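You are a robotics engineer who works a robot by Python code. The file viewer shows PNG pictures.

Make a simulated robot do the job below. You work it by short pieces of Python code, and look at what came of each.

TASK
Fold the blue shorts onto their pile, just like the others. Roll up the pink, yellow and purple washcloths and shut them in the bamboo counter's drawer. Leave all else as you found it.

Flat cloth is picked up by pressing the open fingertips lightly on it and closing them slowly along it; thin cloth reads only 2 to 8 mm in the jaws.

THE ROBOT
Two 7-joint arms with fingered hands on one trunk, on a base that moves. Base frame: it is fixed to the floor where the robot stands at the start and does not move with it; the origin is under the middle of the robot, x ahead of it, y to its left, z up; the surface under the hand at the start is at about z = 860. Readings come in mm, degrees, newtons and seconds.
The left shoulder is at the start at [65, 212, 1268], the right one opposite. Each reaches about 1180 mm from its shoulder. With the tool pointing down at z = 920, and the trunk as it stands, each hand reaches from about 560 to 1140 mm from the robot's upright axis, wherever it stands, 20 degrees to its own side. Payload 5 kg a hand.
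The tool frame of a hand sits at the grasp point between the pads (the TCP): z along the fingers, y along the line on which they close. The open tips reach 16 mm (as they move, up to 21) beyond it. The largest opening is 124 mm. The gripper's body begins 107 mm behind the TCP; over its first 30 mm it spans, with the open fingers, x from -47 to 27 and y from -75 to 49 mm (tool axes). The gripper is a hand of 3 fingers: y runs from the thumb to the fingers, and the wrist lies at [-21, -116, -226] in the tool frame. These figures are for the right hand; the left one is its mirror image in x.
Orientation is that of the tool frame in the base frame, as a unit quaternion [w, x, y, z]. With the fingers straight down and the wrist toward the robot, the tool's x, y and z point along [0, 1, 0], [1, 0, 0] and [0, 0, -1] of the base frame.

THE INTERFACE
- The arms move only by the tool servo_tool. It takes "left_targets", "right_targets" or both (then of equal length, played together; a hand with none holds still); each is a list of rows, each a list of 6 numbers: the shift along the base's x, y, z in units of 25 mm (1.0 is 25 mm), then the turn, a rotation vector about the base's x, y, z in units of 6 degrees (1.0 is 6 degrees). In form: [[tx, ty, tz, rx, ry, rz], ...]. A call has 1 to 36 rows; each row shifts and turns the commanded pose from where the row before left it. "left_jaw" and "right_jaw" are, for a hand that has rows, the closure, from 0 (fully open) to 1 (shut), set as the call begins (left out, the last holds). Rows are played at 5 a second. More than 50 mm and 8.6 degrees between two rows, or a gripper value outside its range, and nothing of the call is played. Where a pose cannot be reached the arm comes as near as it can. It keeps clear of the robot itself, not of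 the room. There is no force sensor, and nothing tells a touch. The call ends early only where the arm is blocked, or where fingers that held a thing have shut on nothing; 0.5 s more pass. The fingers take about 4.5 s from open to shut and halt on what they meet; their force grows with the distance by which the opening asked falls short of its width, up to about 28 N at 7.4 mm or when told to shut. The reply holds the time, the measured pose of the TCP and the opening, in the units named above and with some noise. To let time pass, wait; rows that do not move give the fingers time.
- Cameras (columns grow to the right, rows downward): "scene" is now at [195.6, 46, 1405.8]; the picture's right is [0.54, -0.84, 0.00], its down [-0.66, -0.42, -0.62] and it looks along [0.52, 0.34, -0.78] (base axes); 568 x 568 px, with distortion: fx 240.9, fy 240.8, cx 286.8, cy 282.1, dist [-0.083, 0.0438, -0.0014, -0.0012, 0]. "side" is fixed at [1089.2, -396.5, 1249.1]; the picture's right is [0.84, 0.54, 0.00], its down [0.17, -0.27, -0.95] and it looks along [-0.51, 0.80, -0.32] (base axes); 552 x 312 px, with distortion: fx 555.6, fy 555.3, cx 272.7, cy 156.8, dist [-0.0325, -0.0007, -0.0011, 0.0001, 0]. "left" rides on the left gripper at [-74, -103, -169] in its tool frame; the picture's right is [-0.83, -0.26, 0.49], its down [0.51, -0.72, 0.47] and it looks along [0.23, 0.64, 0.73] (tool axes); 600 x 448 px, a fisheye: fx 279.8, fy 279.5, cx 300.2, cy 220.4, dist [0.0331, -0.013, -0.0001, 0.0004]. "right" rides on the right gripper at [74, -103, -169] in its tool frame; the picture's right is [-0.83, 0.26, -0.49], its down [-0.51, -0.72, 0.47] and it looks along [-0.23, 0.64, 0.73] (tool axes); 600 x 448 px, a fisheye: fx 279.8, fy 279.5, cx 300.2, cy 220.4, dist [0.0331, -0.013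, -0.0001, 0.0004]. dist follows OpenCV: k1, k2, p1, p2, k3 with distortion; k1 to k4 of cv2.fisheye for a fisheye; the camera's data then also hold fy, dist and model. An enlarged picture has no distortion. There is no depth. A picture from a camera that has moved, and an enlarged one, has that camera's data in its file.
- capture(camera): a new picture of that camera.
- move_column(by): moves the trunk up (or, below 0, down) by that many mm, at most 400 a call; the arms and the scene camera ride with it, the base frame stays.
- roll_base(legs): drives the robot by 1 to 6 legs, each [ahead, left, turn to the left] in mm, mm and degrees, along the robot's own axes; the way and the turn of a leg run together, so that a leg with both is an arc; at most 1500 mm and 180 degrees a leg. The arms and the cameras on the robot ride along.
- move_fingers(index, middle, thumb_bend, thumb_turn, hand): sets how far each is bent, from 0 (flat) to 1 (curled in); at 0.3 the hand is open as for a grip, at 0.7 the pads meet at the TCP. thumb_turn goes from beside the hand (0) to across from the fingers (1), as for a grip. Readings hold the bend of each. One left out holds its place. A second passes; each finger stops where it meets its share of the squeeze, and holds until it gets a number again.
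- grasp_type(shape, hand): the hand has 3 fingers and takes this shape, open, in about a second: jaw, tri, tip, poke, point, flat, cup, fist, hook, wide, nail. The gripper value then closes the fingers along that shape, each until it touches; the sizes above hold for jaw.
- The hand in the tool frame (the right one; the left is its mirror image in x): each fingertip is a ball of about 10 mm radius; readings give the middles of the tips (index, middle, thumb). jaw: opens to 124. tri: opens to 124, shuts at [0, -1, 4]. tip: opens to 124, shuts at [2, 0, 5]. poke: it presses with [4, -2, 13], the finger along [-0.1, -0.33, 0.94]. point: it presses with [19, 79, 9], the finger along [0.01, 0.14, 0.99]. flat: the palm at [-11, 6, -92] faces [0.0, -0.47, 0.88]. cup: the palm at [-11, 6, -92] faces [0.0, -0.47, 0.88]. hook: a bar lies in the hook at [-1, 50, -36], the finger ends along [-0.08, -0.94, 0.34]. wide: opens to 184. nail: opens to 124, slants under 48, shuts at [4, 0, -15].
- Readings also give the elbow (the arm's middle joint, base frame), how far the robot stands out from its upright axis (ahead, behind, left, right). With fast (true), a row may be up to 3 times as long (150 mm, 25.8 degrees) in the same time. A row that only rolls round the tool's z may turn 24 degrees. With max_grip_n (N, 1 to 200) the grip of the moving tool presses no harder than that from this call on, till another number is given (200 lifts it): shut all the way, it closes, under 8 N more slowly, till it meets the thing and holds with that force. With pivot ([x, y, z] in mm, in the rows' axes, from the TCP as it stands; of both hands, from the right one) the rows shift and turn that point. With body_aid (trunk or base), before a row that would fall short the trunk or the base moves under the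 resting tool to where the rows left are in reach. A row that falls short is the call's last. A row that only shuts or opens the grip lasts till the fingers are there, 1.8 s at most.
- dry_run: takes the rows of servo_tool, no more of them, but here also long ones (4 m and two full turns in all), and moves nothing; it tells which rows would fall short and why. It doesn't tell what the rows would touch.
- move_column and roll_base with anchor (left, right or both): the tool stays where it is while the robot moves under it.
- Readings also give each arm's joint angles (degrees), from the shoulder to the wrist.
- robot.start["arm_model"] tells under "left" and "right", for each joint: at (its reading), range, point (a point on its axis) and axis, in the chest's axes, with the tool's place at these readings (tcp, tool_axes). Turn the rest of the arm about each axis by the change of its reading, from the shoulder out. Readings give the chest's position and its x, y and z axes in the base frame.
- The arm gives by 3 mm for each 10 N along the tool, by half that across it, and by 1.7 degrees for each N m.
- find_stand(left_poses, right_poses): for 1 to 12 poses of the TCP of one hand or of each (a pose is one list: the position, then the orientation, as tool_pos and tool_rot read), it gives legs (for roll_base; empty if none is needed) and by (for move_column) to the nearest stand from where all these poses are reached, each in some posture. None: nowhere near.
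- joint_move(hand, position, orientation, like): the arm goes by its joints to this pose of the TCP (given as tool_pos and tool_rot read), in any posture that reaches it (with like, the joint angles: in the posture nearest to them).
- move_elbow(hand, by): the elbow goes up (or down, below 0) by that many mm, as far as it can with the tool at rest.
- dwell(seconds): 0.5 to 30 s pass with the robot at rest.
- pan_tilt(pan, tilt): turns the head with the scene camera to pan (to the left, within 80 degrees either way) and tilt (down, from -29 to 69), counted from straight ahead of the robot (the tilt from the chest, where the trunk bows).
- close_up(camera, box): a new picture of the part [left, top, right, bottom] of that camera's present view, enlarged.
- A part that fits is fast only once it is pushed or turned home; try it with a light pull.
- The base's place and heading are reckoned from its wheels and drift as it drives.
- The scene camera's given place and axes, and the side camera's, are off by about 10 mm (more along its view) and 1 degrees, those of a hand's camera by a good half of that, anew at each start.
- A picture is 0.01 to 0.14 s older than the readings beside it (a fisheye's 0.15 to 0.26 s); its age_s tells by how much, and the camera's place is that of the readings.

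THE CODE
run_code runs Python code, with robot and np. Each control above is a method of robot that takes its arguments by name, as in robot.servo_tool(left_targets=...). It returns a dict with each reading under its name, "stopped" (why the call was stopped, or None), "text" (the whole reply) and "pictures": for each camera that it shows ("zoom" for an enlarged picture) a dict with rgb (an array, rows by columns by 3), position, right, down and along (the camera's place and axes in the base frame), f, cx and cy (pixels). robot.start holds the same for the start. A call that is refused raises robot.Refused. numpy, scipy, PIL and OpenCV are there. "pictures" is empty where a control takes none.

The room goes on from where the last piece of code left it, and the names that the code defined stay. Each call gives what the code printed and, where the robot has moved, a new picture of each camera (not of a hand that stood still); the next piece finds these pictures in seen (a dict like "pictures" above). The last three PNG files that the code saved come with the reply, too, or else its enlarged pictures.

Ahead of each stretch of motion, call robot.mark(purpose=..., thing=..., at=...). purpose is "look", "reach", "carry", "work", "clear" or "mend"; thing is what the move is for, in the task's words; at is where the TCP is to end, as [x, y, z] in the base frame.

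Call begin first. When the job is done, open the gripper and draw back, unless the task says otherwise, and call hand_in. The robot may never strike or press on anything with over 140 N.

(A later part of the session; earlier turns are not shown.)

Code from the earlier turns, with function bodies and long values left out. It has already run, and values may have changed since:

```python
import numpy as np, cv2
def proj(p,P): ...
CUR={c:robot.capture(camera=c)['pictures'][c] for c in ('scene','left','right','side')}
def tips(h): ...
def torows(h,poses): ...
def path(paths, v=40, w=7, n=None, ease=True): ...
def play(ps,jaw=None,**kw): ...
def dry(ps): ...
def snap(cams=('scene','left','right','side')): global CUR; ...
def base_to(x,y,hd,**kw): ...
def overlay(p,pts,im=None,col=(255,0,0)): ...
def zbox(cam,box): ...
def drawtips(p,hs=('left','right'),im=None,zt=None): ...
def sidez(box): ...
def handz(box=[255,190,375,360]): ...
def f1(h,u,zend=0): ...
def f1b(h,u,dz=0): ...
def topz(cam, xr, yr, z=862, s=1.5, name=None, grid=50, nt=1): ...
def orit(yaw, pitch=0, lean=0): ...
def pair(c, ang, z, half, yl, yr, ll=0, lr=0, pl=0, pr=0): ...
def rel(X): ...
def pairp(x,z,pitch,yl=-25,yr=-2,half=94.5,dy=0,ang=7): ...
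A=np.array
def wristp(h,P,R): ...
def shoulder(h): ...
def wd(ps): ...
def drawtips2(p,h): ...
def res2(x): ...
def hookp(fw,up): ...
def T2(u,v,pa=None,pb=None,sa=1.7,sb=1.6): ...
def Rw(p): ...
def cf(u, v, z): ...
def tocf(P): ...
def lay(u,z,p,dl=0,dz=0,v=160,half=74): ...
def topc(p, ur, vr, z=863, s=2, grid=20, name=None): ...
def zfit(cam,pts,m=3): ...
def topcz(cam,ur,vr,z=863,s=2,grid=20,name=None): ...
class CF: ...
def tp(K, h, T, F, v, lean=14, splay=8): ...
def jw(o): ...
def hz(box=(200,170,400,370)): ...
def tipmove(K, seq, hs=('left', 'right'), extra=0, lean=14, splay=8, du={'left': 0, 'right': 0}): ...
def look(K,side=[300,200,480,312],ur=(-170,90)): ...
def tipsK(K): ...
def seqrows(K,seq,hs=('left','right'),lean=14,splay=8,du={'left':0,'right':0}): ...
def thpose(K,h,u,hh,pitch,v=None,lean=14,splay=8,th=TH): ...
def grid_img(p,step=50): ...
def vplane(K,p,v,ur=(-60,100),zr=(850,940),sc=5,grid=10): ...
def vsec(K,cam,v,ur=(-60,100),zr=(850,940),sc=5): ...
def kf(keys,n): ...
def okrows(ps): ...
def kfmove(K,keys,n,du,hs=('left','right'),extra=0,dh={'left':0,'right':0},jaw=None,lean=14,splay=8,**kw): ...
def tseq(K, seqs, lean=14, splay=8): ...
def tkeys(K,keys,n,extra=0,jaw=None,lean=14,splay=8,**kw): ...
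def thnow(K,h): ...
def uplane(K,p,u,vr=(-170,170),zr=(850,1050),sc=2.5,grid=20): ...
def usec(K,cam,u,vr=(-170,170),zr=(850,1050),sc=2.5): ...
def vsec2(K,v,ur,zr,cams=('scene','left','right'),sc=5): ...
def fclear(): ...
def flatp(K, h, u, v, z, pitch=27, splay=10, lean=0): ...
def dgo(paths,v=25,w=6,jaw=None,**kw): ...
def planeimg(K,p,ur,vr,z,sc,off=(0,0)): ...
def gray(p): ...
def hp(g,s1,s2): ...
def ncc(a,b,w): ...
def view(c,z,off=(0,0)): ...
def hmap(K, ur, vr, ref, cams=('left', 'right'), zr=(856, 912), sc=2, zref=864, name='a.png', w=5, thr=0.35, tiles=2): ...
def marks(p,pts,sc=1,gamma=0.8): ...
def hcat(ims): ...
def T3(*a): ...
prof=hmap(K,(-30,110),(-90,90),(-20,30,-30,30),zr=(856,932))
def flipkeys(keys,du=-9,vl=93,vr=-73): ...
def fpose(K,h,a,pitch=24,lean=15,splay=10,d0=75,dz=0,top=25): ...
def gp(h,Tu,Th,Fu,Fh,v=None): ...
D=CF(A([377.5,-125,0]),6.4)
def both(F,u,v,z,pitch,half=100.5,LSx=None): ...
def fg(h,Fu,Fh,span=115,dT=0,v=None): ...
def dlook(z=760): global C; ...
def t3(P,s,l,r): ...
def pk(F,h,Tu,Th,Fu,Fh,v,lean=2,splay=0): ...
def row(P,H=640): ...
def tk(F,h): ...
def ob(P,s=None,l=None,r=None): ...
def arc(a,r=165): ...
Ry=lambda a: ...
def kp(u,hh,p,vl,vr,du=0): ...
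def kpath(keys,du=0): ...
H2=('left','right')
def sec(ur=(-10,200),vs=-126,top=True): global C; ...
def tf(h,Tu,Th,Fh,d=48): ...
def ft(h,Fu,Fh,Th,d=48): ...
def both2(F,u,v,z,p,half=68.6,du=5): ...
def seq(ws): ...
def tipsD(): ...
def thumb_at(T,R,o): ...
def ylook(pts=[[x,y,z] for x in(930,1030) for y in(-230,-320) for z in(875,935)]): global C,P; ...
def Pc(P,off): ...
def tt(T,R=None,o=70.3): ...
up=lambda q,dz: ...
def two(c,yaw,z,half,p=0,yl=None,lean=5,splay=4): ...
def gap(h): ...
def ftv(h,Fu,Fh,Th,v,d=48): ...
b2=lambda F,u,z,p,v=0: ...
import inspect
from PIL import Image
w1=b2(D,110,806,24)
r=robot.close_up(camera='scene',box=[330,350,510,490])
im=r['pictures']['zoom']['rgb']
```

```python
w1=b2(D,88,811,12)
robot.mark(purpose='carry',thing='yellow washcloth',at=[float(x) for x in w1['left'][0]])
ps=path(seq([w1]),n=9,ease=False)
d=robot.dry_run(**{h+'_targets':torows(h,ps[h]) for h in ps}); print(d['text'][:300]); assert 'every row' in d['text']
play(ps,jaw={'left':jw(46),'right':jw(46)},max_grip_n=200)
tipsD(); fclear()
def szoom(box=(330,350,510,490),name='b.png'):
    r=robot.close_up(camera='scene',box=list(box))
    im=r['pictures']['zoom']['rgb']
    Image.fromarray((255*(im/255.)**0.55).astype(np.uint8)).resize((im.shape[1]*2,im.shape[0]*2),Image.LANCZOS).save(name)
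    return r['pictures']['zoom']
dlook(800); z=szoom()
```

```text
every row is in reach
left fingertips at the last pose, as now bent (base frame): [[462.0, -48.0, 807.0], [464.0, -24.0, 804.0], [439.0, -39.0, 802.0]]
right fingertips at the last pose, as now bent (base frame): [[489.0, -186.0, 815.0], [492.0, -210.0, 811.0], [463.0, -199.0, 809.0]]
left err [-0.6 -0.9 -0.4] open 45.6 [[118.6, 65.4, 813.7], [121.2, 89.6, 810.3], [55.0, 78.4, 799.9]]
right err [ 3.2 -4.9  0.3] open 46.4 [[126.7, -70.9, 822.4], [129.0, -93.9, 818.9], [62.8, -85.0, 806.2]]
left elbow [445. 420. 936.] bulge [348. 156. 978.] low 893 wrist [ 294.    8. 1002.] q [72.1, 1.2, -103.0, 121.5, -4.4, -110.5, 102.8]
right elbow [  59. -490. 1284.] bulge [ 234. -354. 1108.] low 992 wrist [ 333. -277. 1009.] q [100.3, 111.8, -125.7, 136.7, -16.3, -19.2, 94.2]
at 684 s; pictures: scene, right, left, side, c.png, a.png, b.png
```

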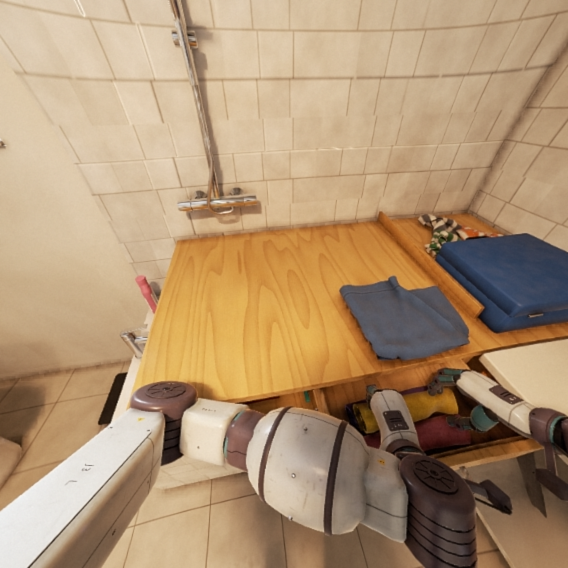

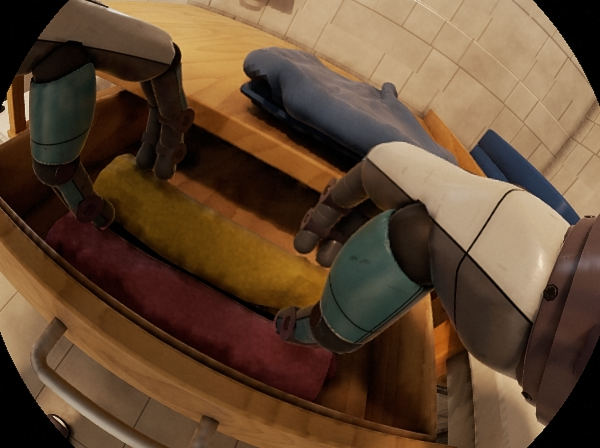

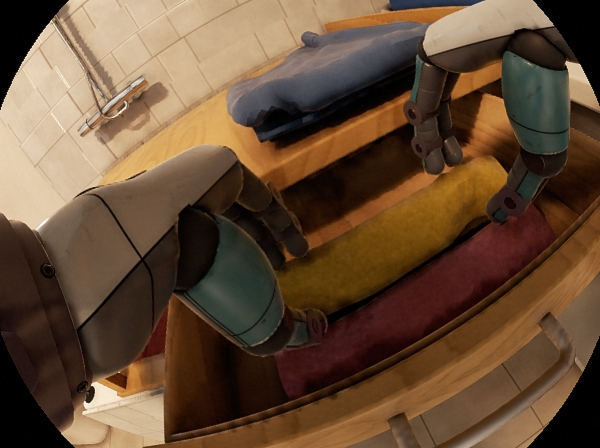

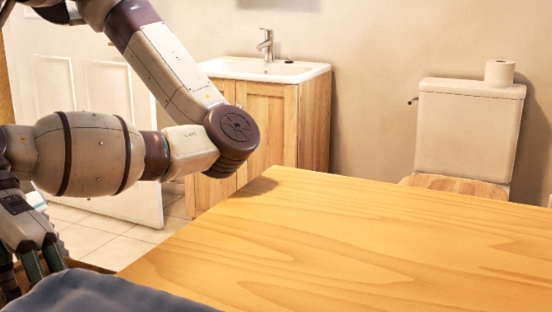

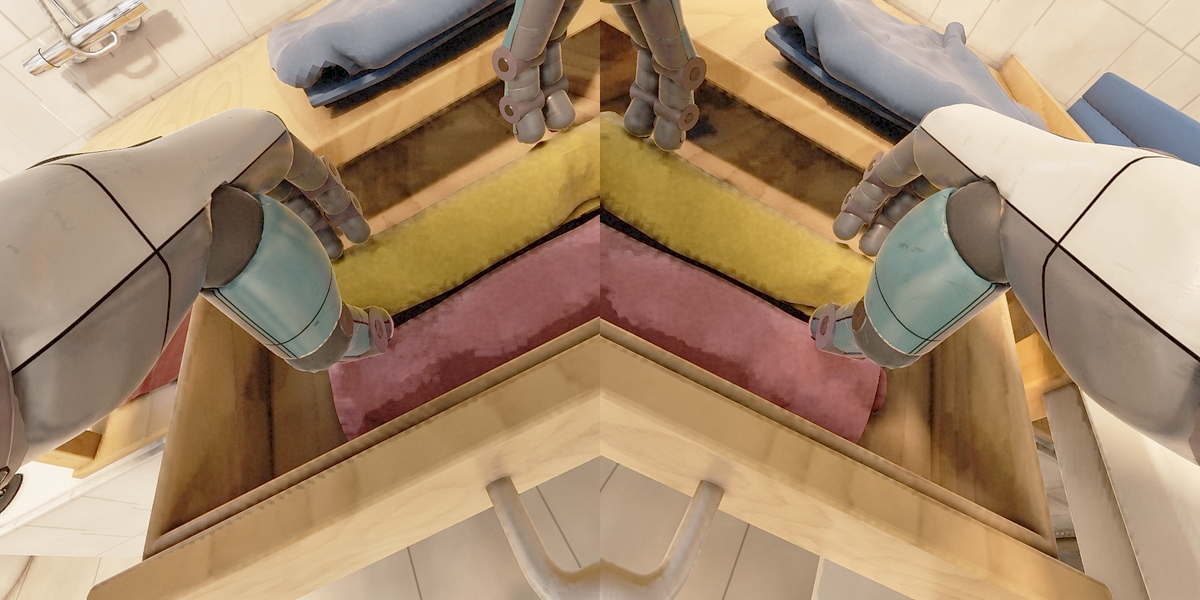

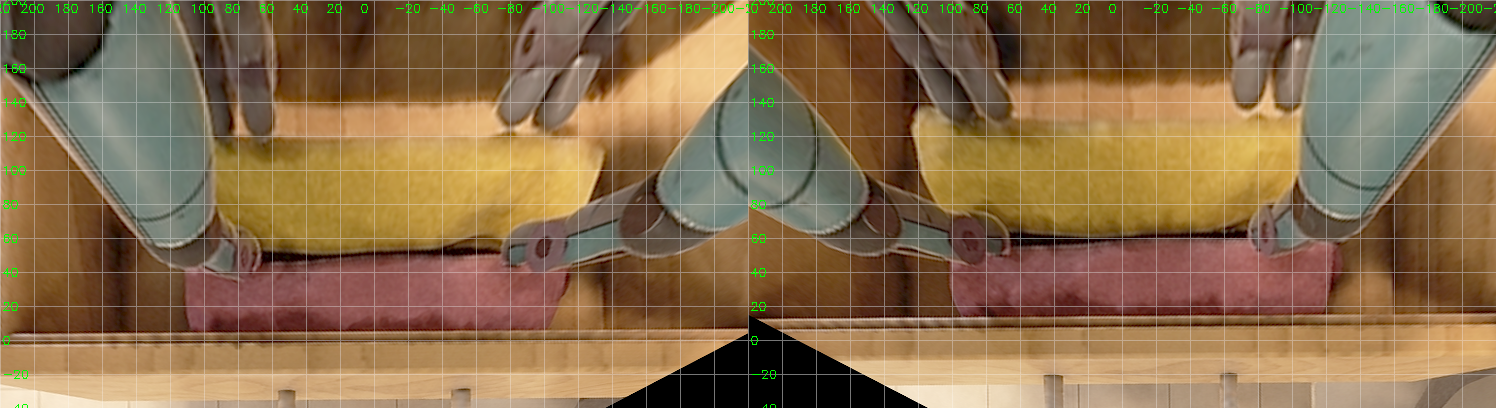

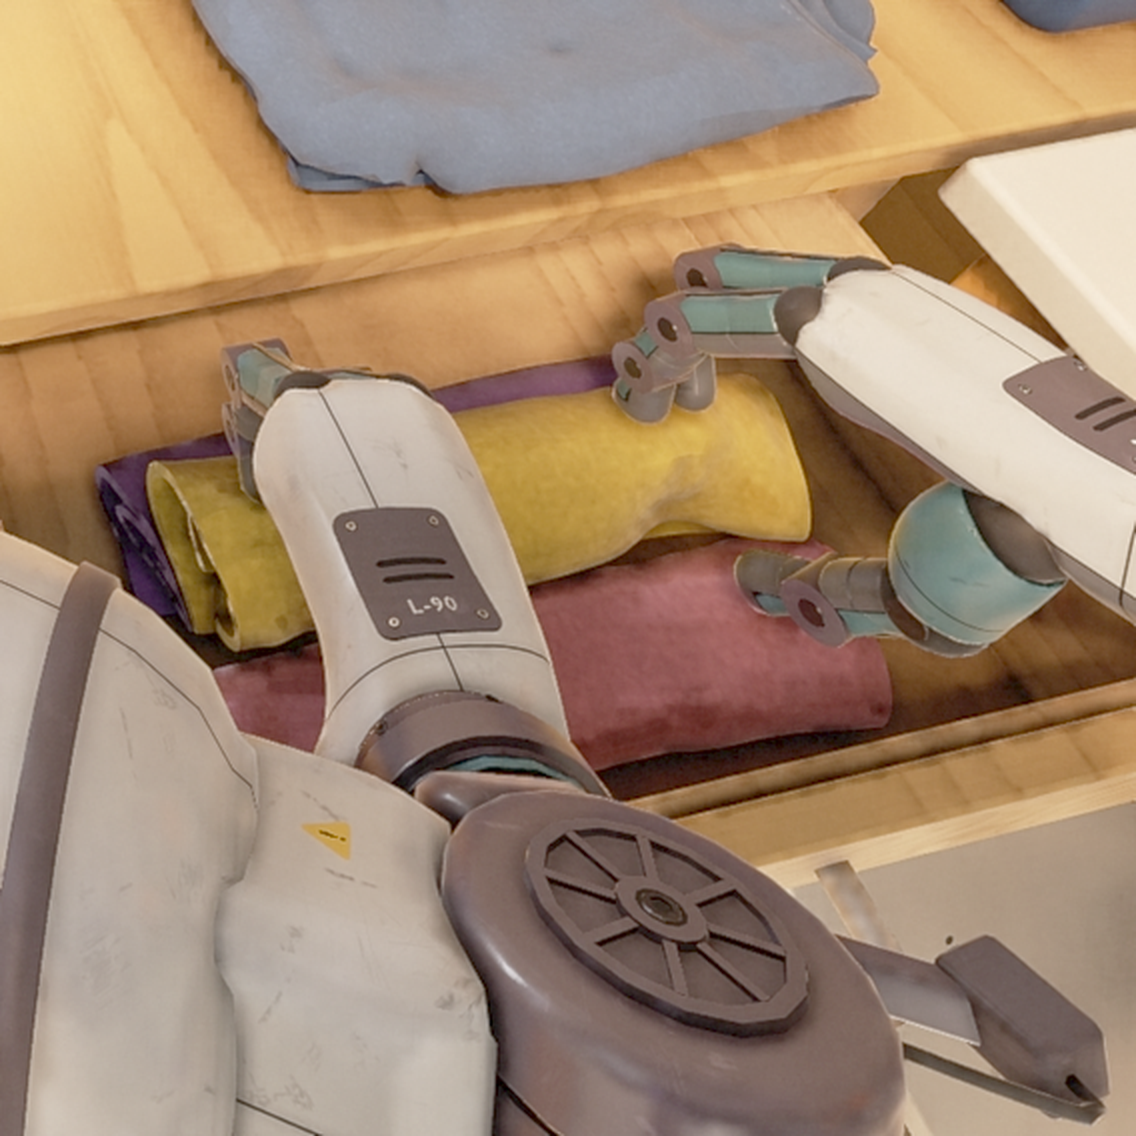

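```python
z=szoom((335,395,395,455),'a.png')
r=robot.close_up(camera='right',box=[60,130,160,230]); im1=r['pictures']['zoom']['rgb']
r=robot.close_up(camera='left',box=[440,135,540,235]); im2=r['pictures']['zoom']['rgb']
Image.fromarray((255*(np.hstack([im1,im2])/255.)**0.5).astype(np.uint8)).save('b.png')
z2=szoom((415,375,475,435),'c.png')
```

```text
at 684 s; pictures: a.png, b.png, c.png
```

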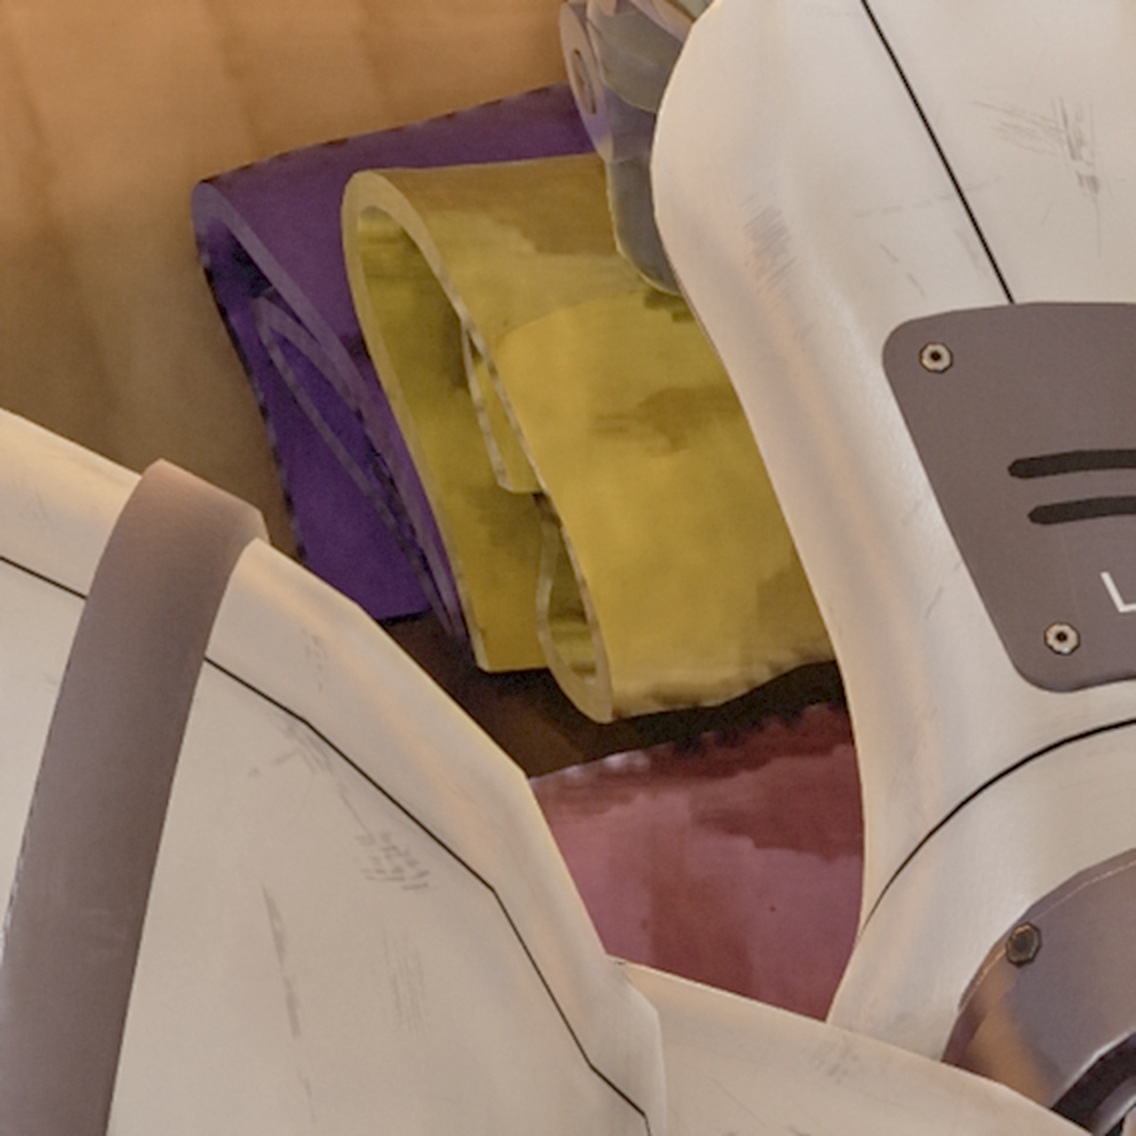

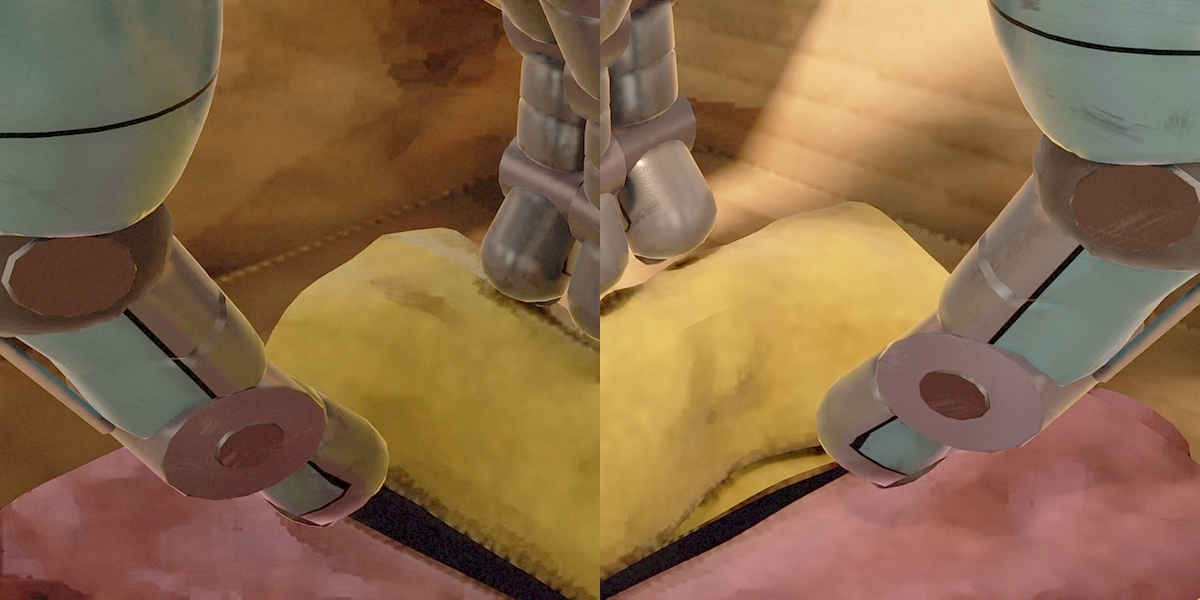

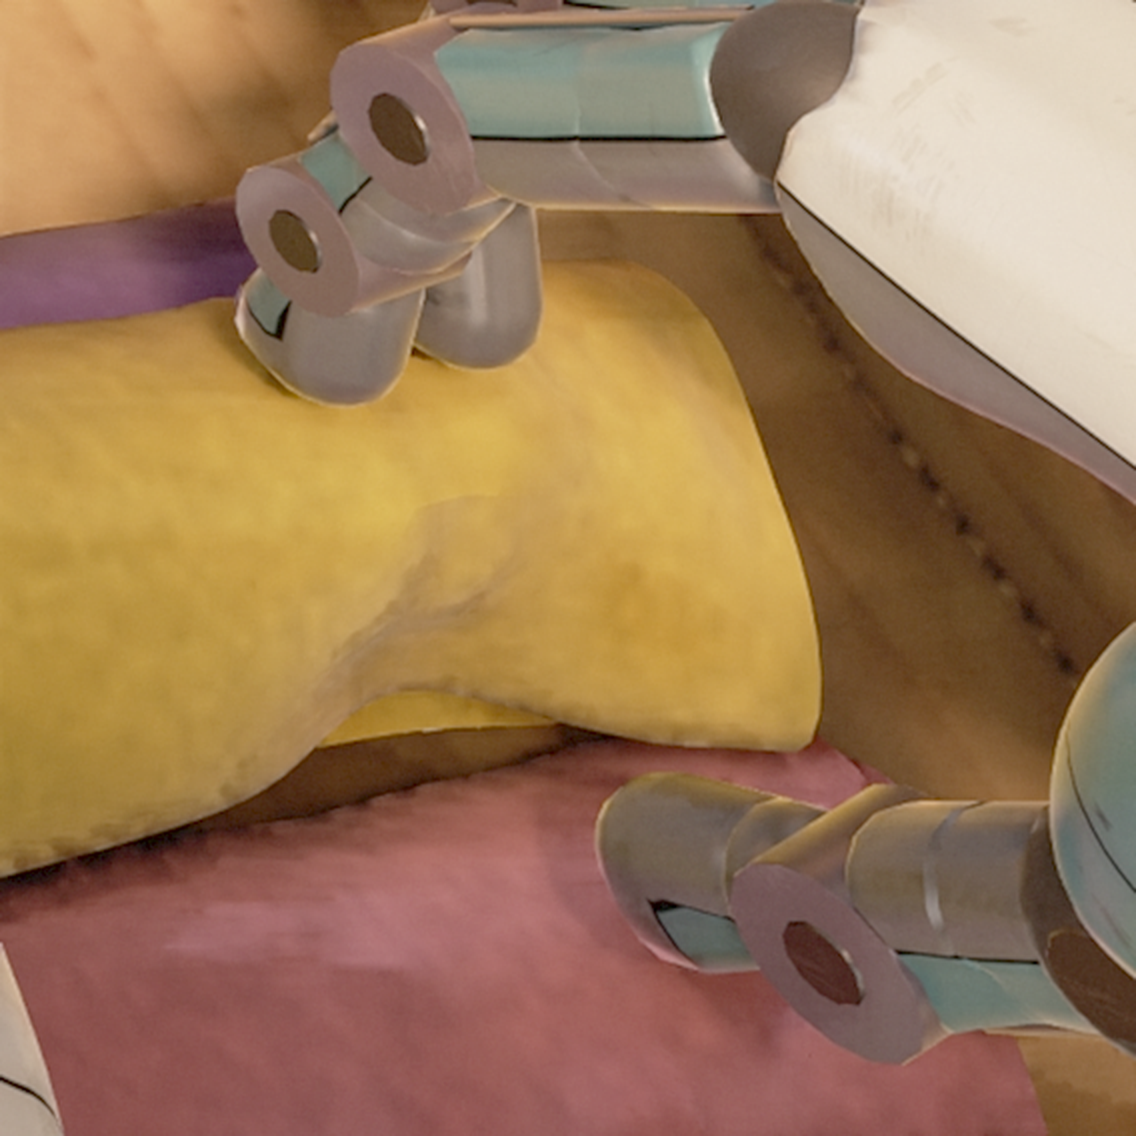

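```python
C=snap()
a=vsec(D,'scene',103,ur=(0,180),zr=(730,850),sc=6)
Image.fromarray((255*(a/255.)**0.55).astype(np.uint8)).save('a.png')
print(D.inv(C['scene']['position']), D.inv(C['left']['position']), D.inv(C['right']['position']))
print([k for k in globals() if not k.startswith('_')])
```

```text
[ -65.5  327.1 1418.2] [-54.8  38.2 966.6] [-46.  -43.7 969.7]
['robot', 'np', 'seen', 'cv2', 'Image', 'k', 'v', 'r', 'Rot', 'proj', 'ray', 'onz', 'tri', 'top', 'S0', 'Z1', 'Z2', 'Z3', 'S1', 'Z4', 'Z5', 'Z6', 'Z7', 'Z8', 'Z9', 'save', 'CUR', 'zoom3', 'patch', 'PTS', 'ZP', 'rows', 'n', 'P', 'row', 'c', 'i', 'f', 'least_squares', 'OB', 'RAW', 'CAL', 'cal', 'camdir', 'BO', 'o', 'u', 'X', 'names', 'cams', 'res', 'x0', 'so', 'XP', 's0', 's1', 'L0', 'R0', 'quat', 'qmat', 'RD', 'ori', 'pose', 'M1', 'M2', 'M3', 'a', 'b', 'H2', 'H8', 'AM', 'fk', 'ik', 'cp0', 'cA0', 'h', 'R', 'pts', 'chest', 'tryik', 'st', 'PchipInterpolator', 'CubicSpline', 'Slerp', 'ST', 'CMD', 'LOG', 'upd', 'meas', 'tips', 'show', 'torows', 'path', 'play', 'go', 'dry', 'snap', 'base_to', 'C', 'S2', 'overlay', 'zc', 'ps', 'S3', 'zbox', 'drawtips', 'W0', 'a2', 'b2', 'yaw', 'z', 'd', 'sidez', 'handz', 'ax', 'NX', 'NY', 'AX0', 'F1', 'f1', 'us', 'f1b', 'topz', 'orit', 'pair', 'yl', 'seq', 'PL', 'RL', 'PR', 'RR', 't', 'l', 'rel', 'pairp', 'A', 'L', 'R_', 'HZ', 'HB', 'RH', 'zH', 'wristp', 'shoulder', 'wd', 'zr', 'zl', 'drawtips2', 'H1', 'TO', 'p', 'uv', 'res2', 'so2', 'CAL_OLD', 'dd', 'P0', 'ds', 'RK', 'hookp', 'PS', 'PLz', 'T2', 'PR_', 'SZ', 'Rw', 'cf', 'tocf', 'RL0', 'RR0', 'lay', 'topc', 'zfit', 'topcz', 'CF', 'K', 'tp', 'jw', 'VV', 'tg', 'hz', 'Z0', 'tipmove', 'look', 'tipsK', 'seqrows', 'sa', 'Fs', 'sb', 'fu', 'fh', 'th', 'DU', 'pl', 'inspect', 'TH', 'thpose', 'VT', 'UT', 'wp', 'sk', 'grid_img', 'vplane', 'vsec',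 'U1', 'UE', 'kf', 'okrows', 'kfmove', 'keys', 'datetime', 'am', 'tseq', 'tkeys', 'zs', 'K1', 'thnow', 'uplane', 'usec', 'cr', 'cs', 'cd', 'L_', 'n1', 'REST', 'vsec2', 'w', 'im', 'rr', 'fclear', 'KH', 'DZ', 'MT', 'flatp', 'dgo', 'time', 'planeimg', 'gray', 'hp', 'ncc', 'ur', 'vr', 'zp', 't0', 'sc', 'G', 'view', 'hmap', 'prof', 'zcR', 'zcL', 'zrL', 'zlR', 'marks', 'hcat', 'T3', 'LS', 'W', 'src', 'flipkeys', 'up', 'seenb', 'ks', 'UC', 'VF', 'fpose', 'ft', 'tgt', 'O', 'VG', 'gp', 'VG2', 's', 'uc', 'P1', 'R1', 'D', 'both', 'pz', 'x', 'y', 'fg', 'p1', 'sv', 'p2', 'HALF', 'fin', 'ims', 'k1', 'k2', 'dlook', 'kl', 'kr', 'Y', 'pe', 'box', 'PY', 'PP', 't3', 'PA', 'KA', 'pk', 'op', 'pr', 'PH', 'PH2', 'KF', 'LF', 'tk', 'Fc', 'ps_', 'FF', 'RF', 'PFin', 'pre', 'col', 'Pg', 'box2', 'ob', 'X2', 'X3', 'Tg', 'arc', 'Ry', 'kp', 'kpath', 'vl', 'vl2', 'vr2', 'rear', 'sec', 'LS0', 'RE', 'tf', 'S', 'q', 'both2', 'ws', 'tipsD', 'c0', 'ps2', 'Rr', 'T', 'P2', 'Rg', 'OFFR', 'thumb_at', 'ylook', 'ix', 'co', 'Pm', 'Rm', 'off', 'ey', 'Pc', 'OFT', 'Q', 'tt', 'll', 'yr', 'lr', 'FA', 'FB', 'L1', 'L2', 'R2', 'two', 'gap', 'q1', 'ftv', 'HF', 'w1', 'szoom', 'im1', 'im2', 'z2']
at 684 s; pictures: a.png
```

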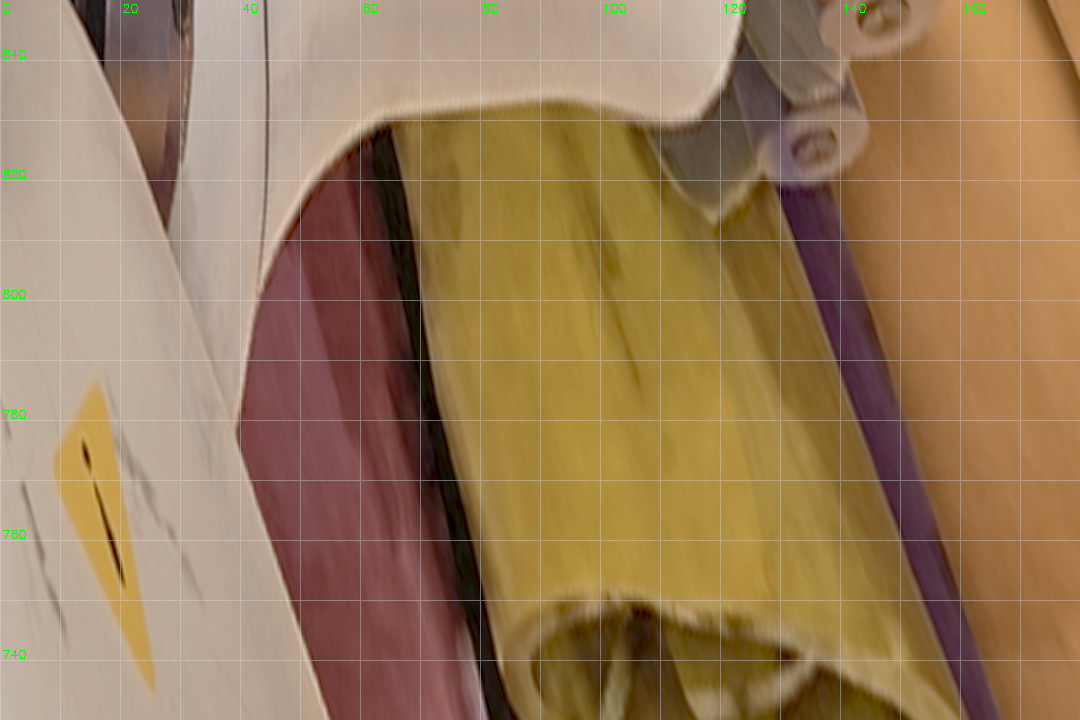

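```python
a=vsec(D,'scene',121,ur=(30,190),zr=(700,850),sc=6)
Image.fromarray((255*(a/255.)**0.55).astype(np.uint8)).save('a.png')
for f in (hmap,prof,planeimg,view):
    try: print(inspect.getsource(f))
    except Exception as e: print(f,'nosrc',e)
```

```text
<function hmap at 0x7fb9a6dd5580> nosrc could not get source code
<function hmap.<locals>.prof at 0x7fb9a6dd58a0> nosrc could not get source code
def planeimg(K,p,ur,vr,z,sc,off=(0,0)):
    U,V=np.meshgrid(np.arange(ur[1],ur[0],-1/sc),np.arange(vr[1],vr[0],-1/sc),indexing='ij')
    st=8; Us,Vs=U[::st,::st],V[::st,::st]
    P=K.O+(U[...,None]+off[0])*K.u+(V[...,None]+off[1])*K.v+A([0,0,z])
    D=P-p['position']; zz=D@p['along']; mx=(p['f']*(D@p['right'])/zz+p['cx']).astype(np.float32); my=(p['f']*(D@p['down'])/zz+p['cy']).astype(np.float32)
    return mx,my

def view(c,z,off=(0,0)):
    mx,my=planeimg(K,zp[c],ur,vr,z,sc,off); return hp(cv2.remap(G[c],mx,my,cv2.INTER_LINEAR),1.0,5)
at 684 s; pictures: a.png
```

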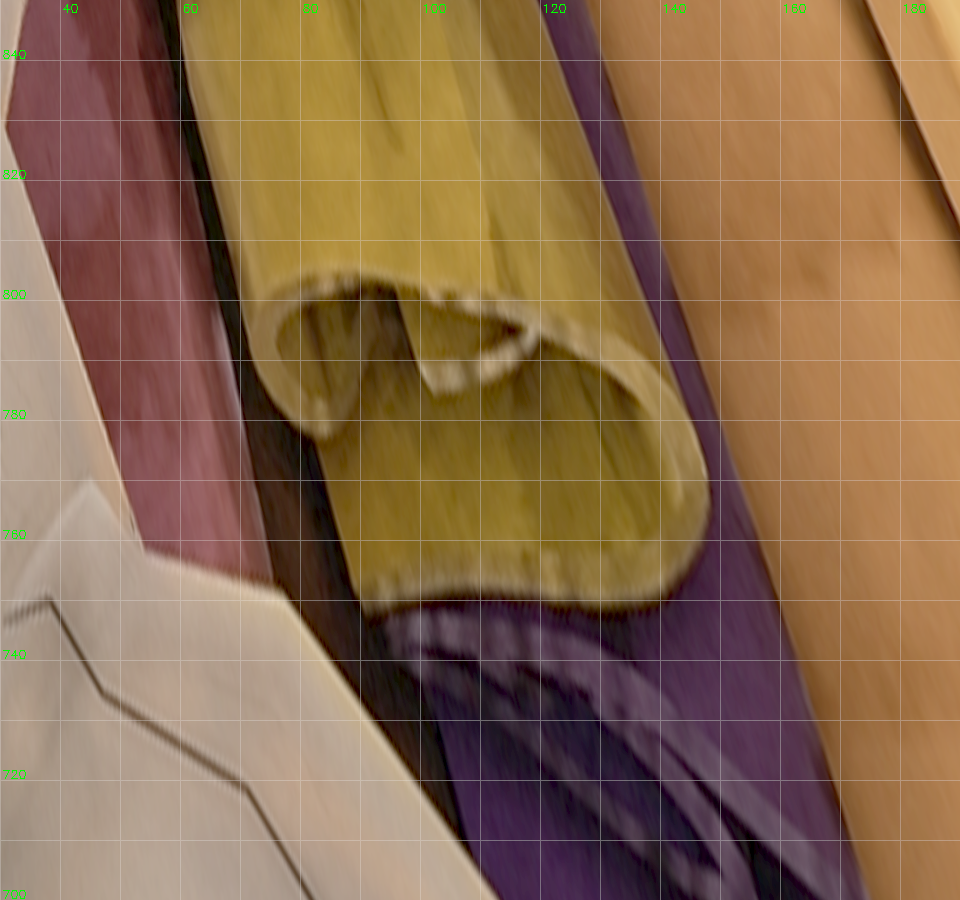

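```python
C=snap()
p=zbox('scene',[335,365,485,475])
im=(255*(p['rgb']/255.)**0.55).astype(np.uint8); im=cv2.resize(im,None,fx=2,fy=2,interpolation=cv2.INTER_CUBIC)
for h in H2:
    for t in tips(h):
        U=proj(p,t)*2; rad=10*p['f']*2/np.linalg.norm(t-p['position'])
        cv2.circle(im,(int(U[0]),int(U[1])),int(rad),(0,255,0),1)
Image.fromarray(im).save('a.png')
a=D.top('scene',ur=(-30,200),vr=(-170,170),z=795,sc=3.2)
Image.fromarray((255*(a/255.)**0.55).astype(np.uint8)).save('b.png')
ims=[D.top(c,ur=(20,170),vr=(-140,140),z=795,sc=2.8) for c in('left','right')]
Image.fromarray((255*(np.hstack(ims)/255.)**0.55).astype(np.uint8)).save('c.png')
```

```text
at 684 s; pictures: a.png, b.png, c.png
```

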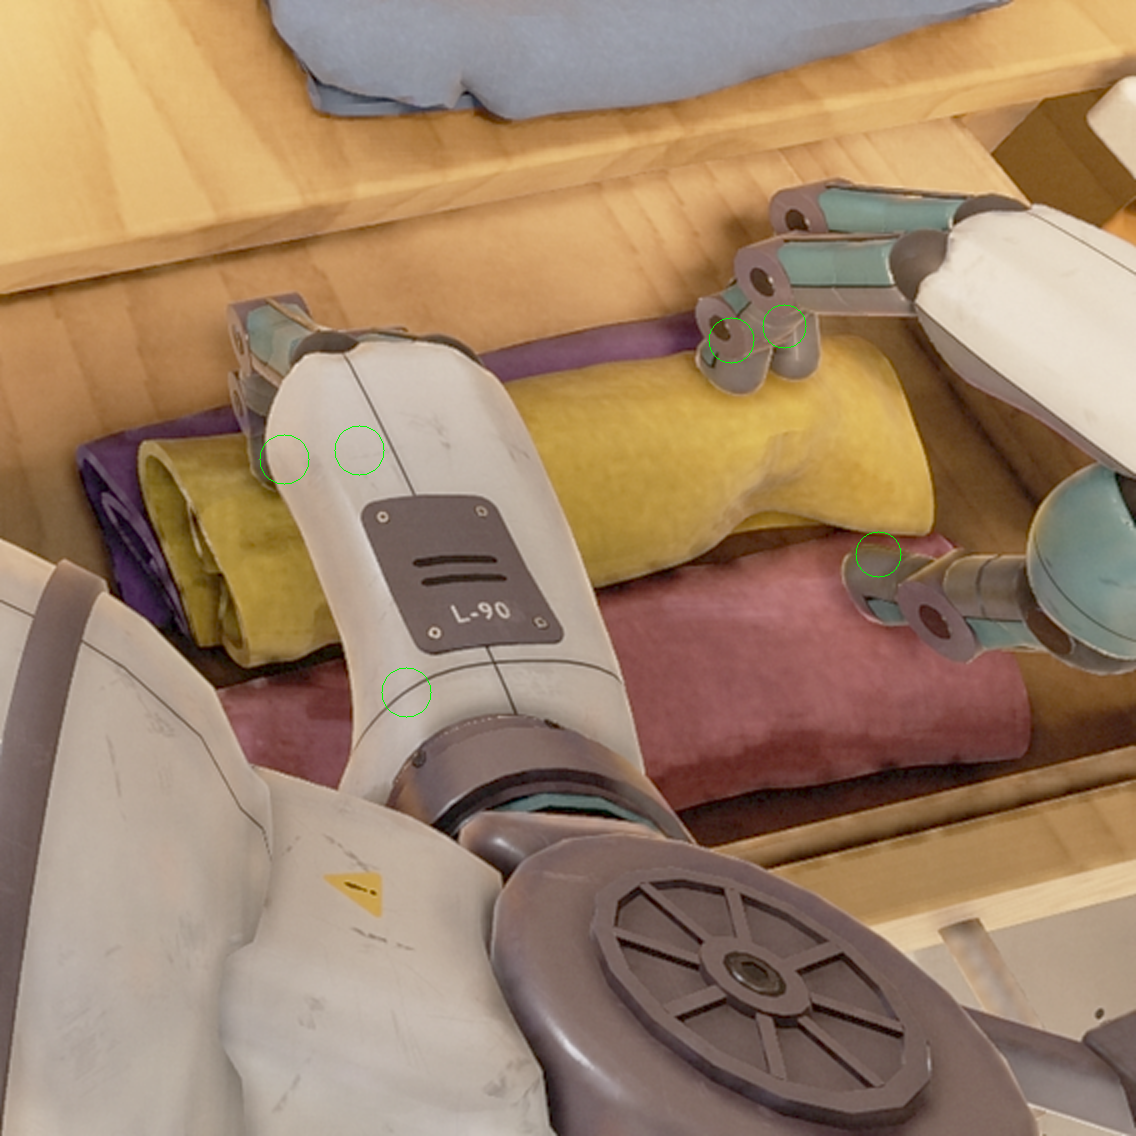

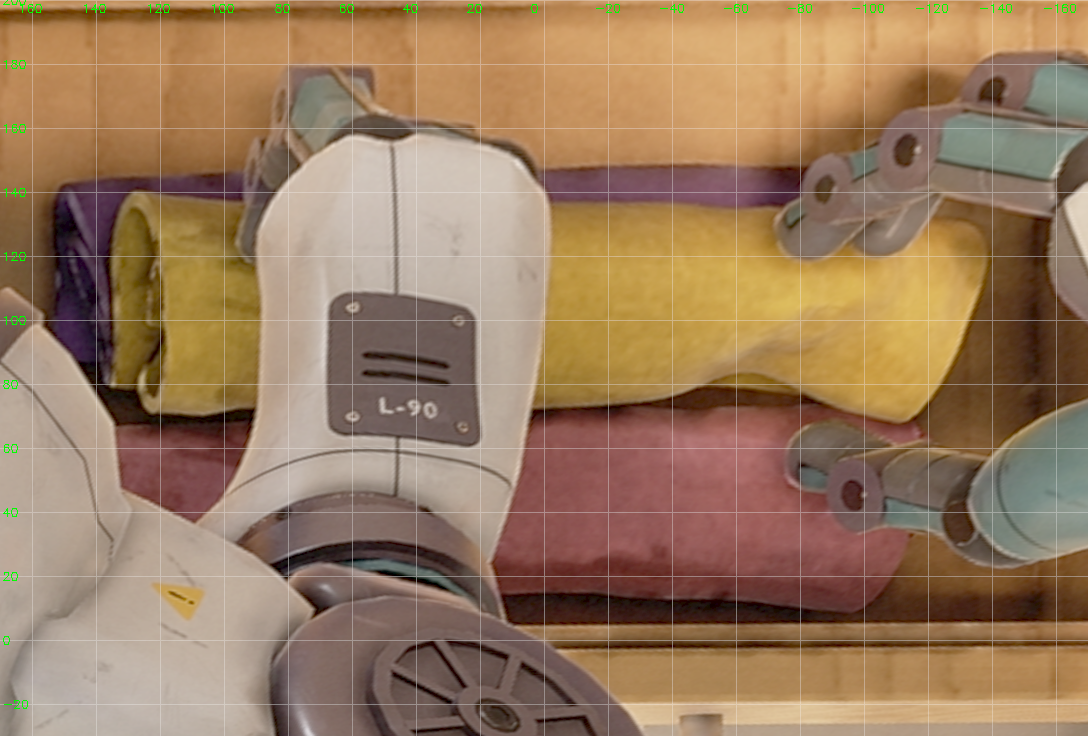

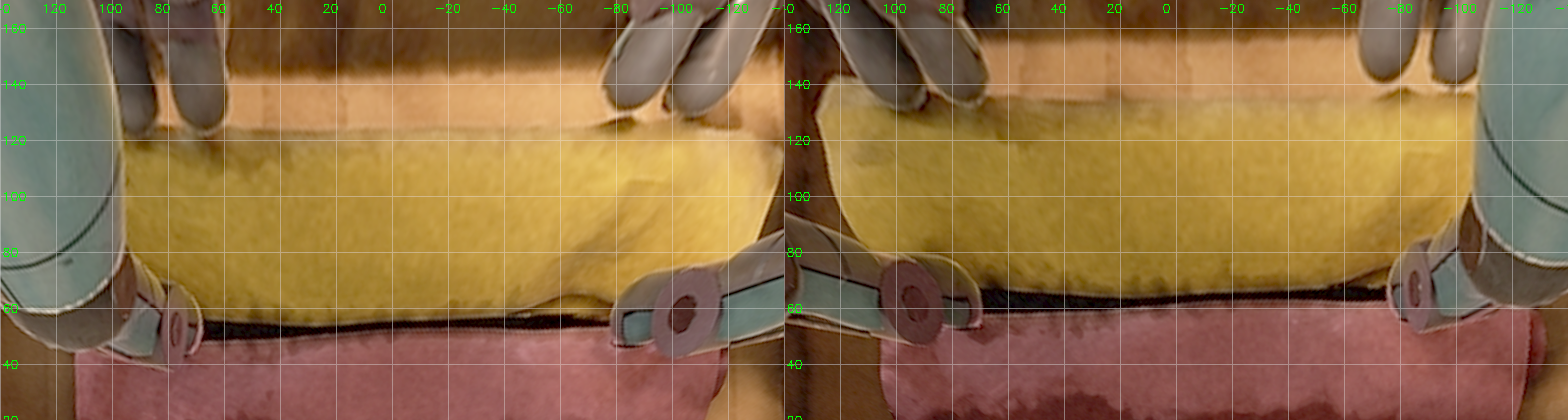

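```python
C=snap()
corn=[D.p(u,v,z) for u in(10,215) for v in(-55,55) for z in(742,810)]
ZZ={}
for c in H2:
    acc=[]
    for k in range(4):
        p=zfit(c,corn); acc.append(p['rgb'].astype(np.float32))
    p['rgb']=np.mean(acc,0); ZZ[c]=p
Image.fromarray((255*(np.hstack([ZZ[c]['rgb'] for c in H2])/255.)**0.55).astype(np.uint8)).save('a.png')
def lg(p):
    g=np.log(p['rgb'].sum(2)+10).astype(np.float32); return g
GG={c:lg(ZZ[c]) for c in H2}
pl_=D.inv(ZZ['left']['position'])
# param by left-camera ray: a = u on z=795 plane, b = v on that plane
aa=np.arange(15,150,0.33); bb=np.arange(-50,50,0.33)
AA,BB=np.meshgrid(aa,bb,indexing='ij')
def samp(c,z,off=(0,0,0)):
    s=(pl_[2]-z)/(pl_[2]-795)
    U=pl_[0]+(AA-pl_[0])*s+off[0]; V=pl_[1]+(BB-pl_[1])*s+off[1]
    P=np.array([D.O[0],D.O[1],0.])+U[...,None]*D.u+V[...,None]*D.v+A([0,0,z+off[2]])
    uv=proj(ZZ[c],P).astype(np.float32)
    g=cv2.remap(GG[c],uv[...,0],uv[...,1],cv2.INTER_LINEAR)
    g=cv2.GaussianBlur(g,(0,0),1.2)
    return g-cv2.blur(g,(41,1))
L0_=samp('left',795)
zs_=np.arange(725,825,1.5)
best={}
for du in (0,2,4,6):
    S_=[]
    for z in zs_:
        R_=samp('right',z,(du,0,6.3))
        num=cv2.blur((L0_*R_).sum(1)[:,None],(1,12))[:,0]; den=np.sqrt(cv2.blur((L0_**2).sum(1)[:,None],(1,12))*cv2.blur((R_**2).sum(1)[:,None],(1,12)))[:,0]
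        S_.append(num/den)
    S_=np.array(S_); best[du]=S_; print(du,S_.max(0).mean().round(3))
du=max(best,key=lambda k:best[k].max(0).mean()); S_=best[du]
for i in range(6,len(aa),12):
    j=S_[:,i].argmax(); z=zs_[j]; s=(pl_[2]-z)/(pl_[2]-795)
    print(round(aa[i]),'z',z,'u',round(pl_[0]+(aa[i]-pl_[0])*s),'ncc',S_[j,i].round(2))
Image.fromarray(cv2.resize((np.clip(S_[::-1],0,1)*255).astype(np.uint8),None,fx=2,fy=6,interpolation=cv2.INTER_NEAREST)).save('b.png')
```

```text
0 0.267
2 0.299
4 0.463
6 0.542
17 z 762.5 u 31 ncc 0.43
21 z 764.0 u 35 ncc 0.61
25 z 765.5 u 39 ncc 0.71
29 z 765.5 u 43 ncc 0.79
33 z 765.5 u 48 ncc 0.7
37 z 765.5 u 53 ncc 0.72
41 z 765.5 u 57 ncc 0.49
45 z 764.0 u 63 ncc 0.41
49 z 752.0 u 75 ncc 0.26
53 z 771.5 u 67 ncc 0.3
57 z 734.0 u 96 ncc 0.23
61 z 810.5 u 50 ncc 0.27
65 z 774.5 u 79 ncc 0.7
68 z 776.0 u 82 ncc 0.84
72 z 779.0 u 84 ncc 0.88
76 z 780.5 u 87 ncc 0.85
80 z 783.5 u 89 ncc 0.77
84 z 785.0 u 92 ncc 0.72
88 z 786.5 u 95 ncc 0.7
92 z 789.5 u 97 ncc 0.61
96 z 789.5 u 101 ncc 0.65
100 z 791.0 u 104 ncc 0.67
104 z 792.5 u 106 ncc 0.64
108 z 794.0 u 109 ncc 0.63
112 z 794.0 u 113 ncc 0.38
116 z 792.5 u 118 ncc 0.42
120 z 737.0 u 179 ncc 0.23
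124 z 732.5 u 189 ncc 0.44
128 z 728.0 u 199 ncc 0.34
132 z 801.5 u 125 ncc 0.24
136 z 801.5 u 129 ncc 0.43
140 z 800.0 u 134 ncc 0.26
144 z 725.0 u 225 ncc 0.5
148 z 729.5 u 225 ncc 0.49
at 684 s; pictures: a.png, b.png
```

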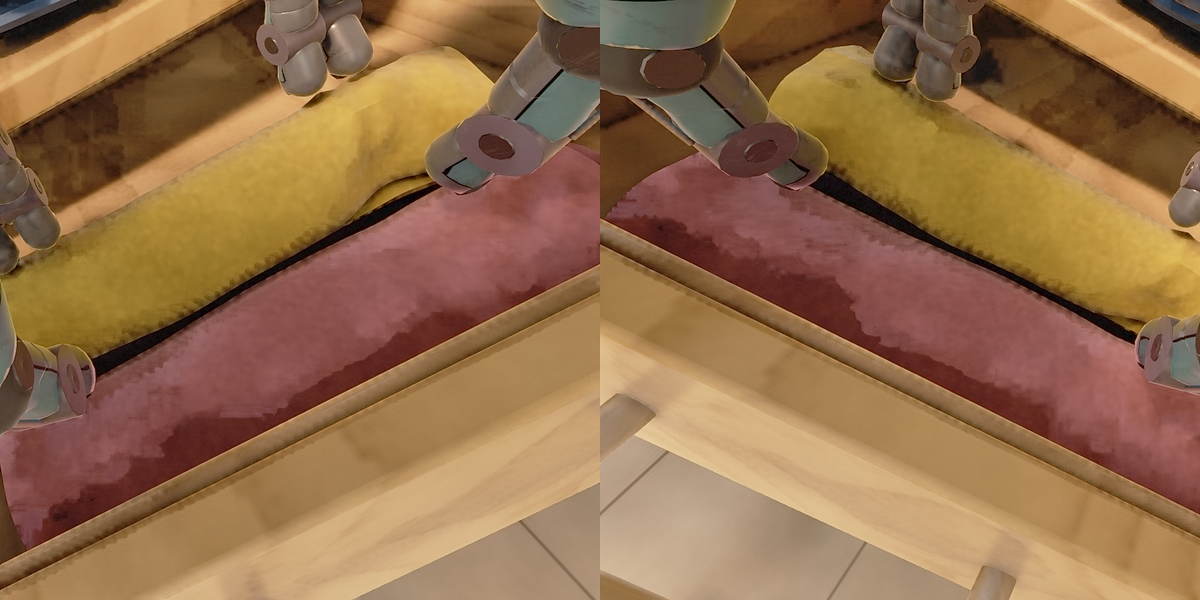

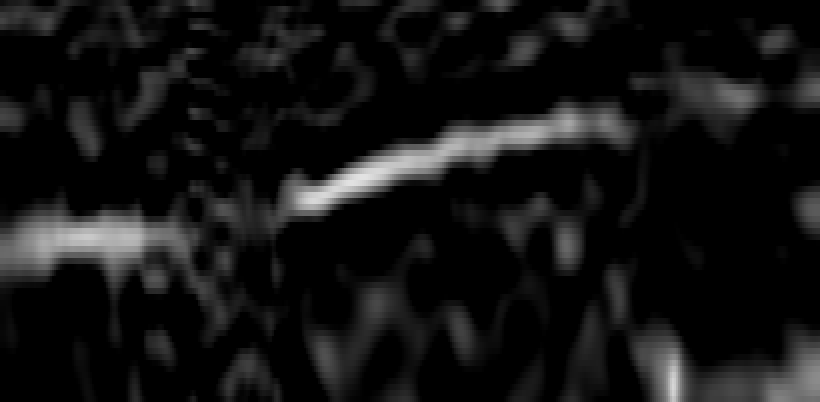

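```python
print(robot.start['pictures'].keys())
for nm in ('S0','S1','S2','S3','PY','PP','PA','PH','PH2','PFin'):
    x=globals()[nm]; print(nm,type(x), list(x.keys())[:6] if isinstance(x,dict) else np.shape(x))
p=robot.start['pictures']['scene']
im=cv2.resize(p['rgb'],None,fx=2,fy=2,interpolation=cv2.INTER_CUBIC); Image.fromarray(im).save('a.png')
```

```text
dict_keys(['scene', 'right', 'left', 'side'])
S0 <class 'dict'> ['scene', 'right', 'left', 'side']
S1 <class 'dict'> ['scene', 'right', 'left', 'side']
S2 <class 'dict'> ['scene', 'left', 'right', 'side']
S3 <class 'dict'> ['scene', 'left', 'right', 'side']
PY <class 'dict'> ['scene', 'left', 'right']
PP <class 'dict'> ['scene', 'left', 'right']
PA <class 'CF'> ()
PH <class 'dict'> ['scene', 'left', 'right']
PH2 <class 'dict'> ['scene', 'left', 'right']
PFin <class 'numpy.ndarray'> (3,)
at 684 s; pictures: a.png
```

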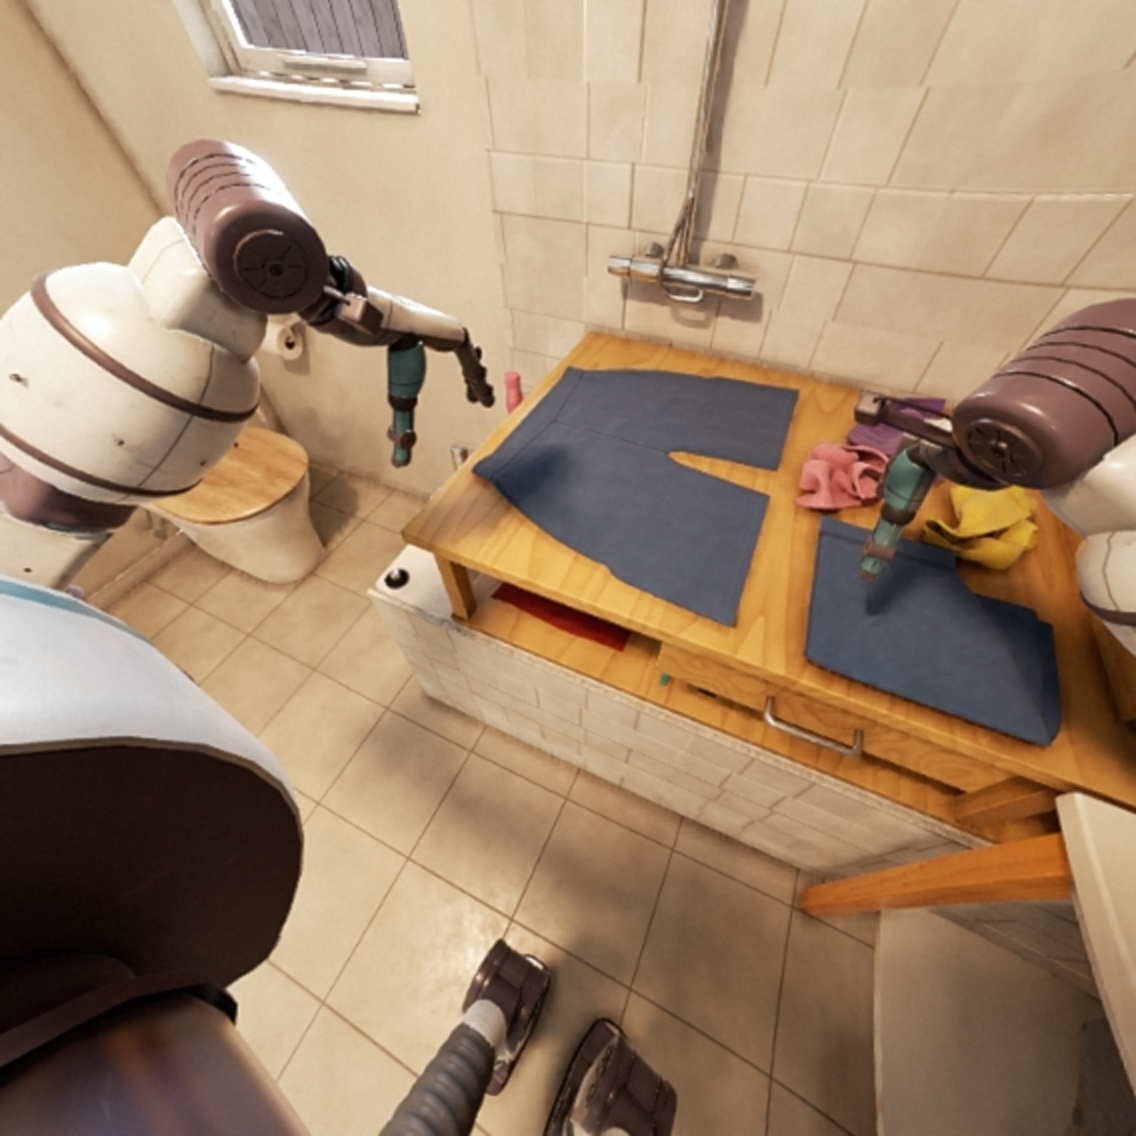

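```python
acc=[]
for k in range(6):
    p=zbox('scene',[338,408,388,468]); acc.append(p['rgb'].astype(np.float32))
p['rgb']=np.mean(acc,0)
q=dict(p); q['rgb']=(255*np.clip(1.5*(p['rgb']/255.)**0.5,0,1)).astype(np.uint8)
Image.fromarray(cv2.resize(q['rgb'],None,fx=2,fy=2,interpolation=cv2.INTER_CUBIC)).save('a.png')
Image.fromarray(vplane(D,q,128,(50,190),(700,840),7)).save('b.png')
```

```text
at 684 s; pictures: a.png, b.png
```

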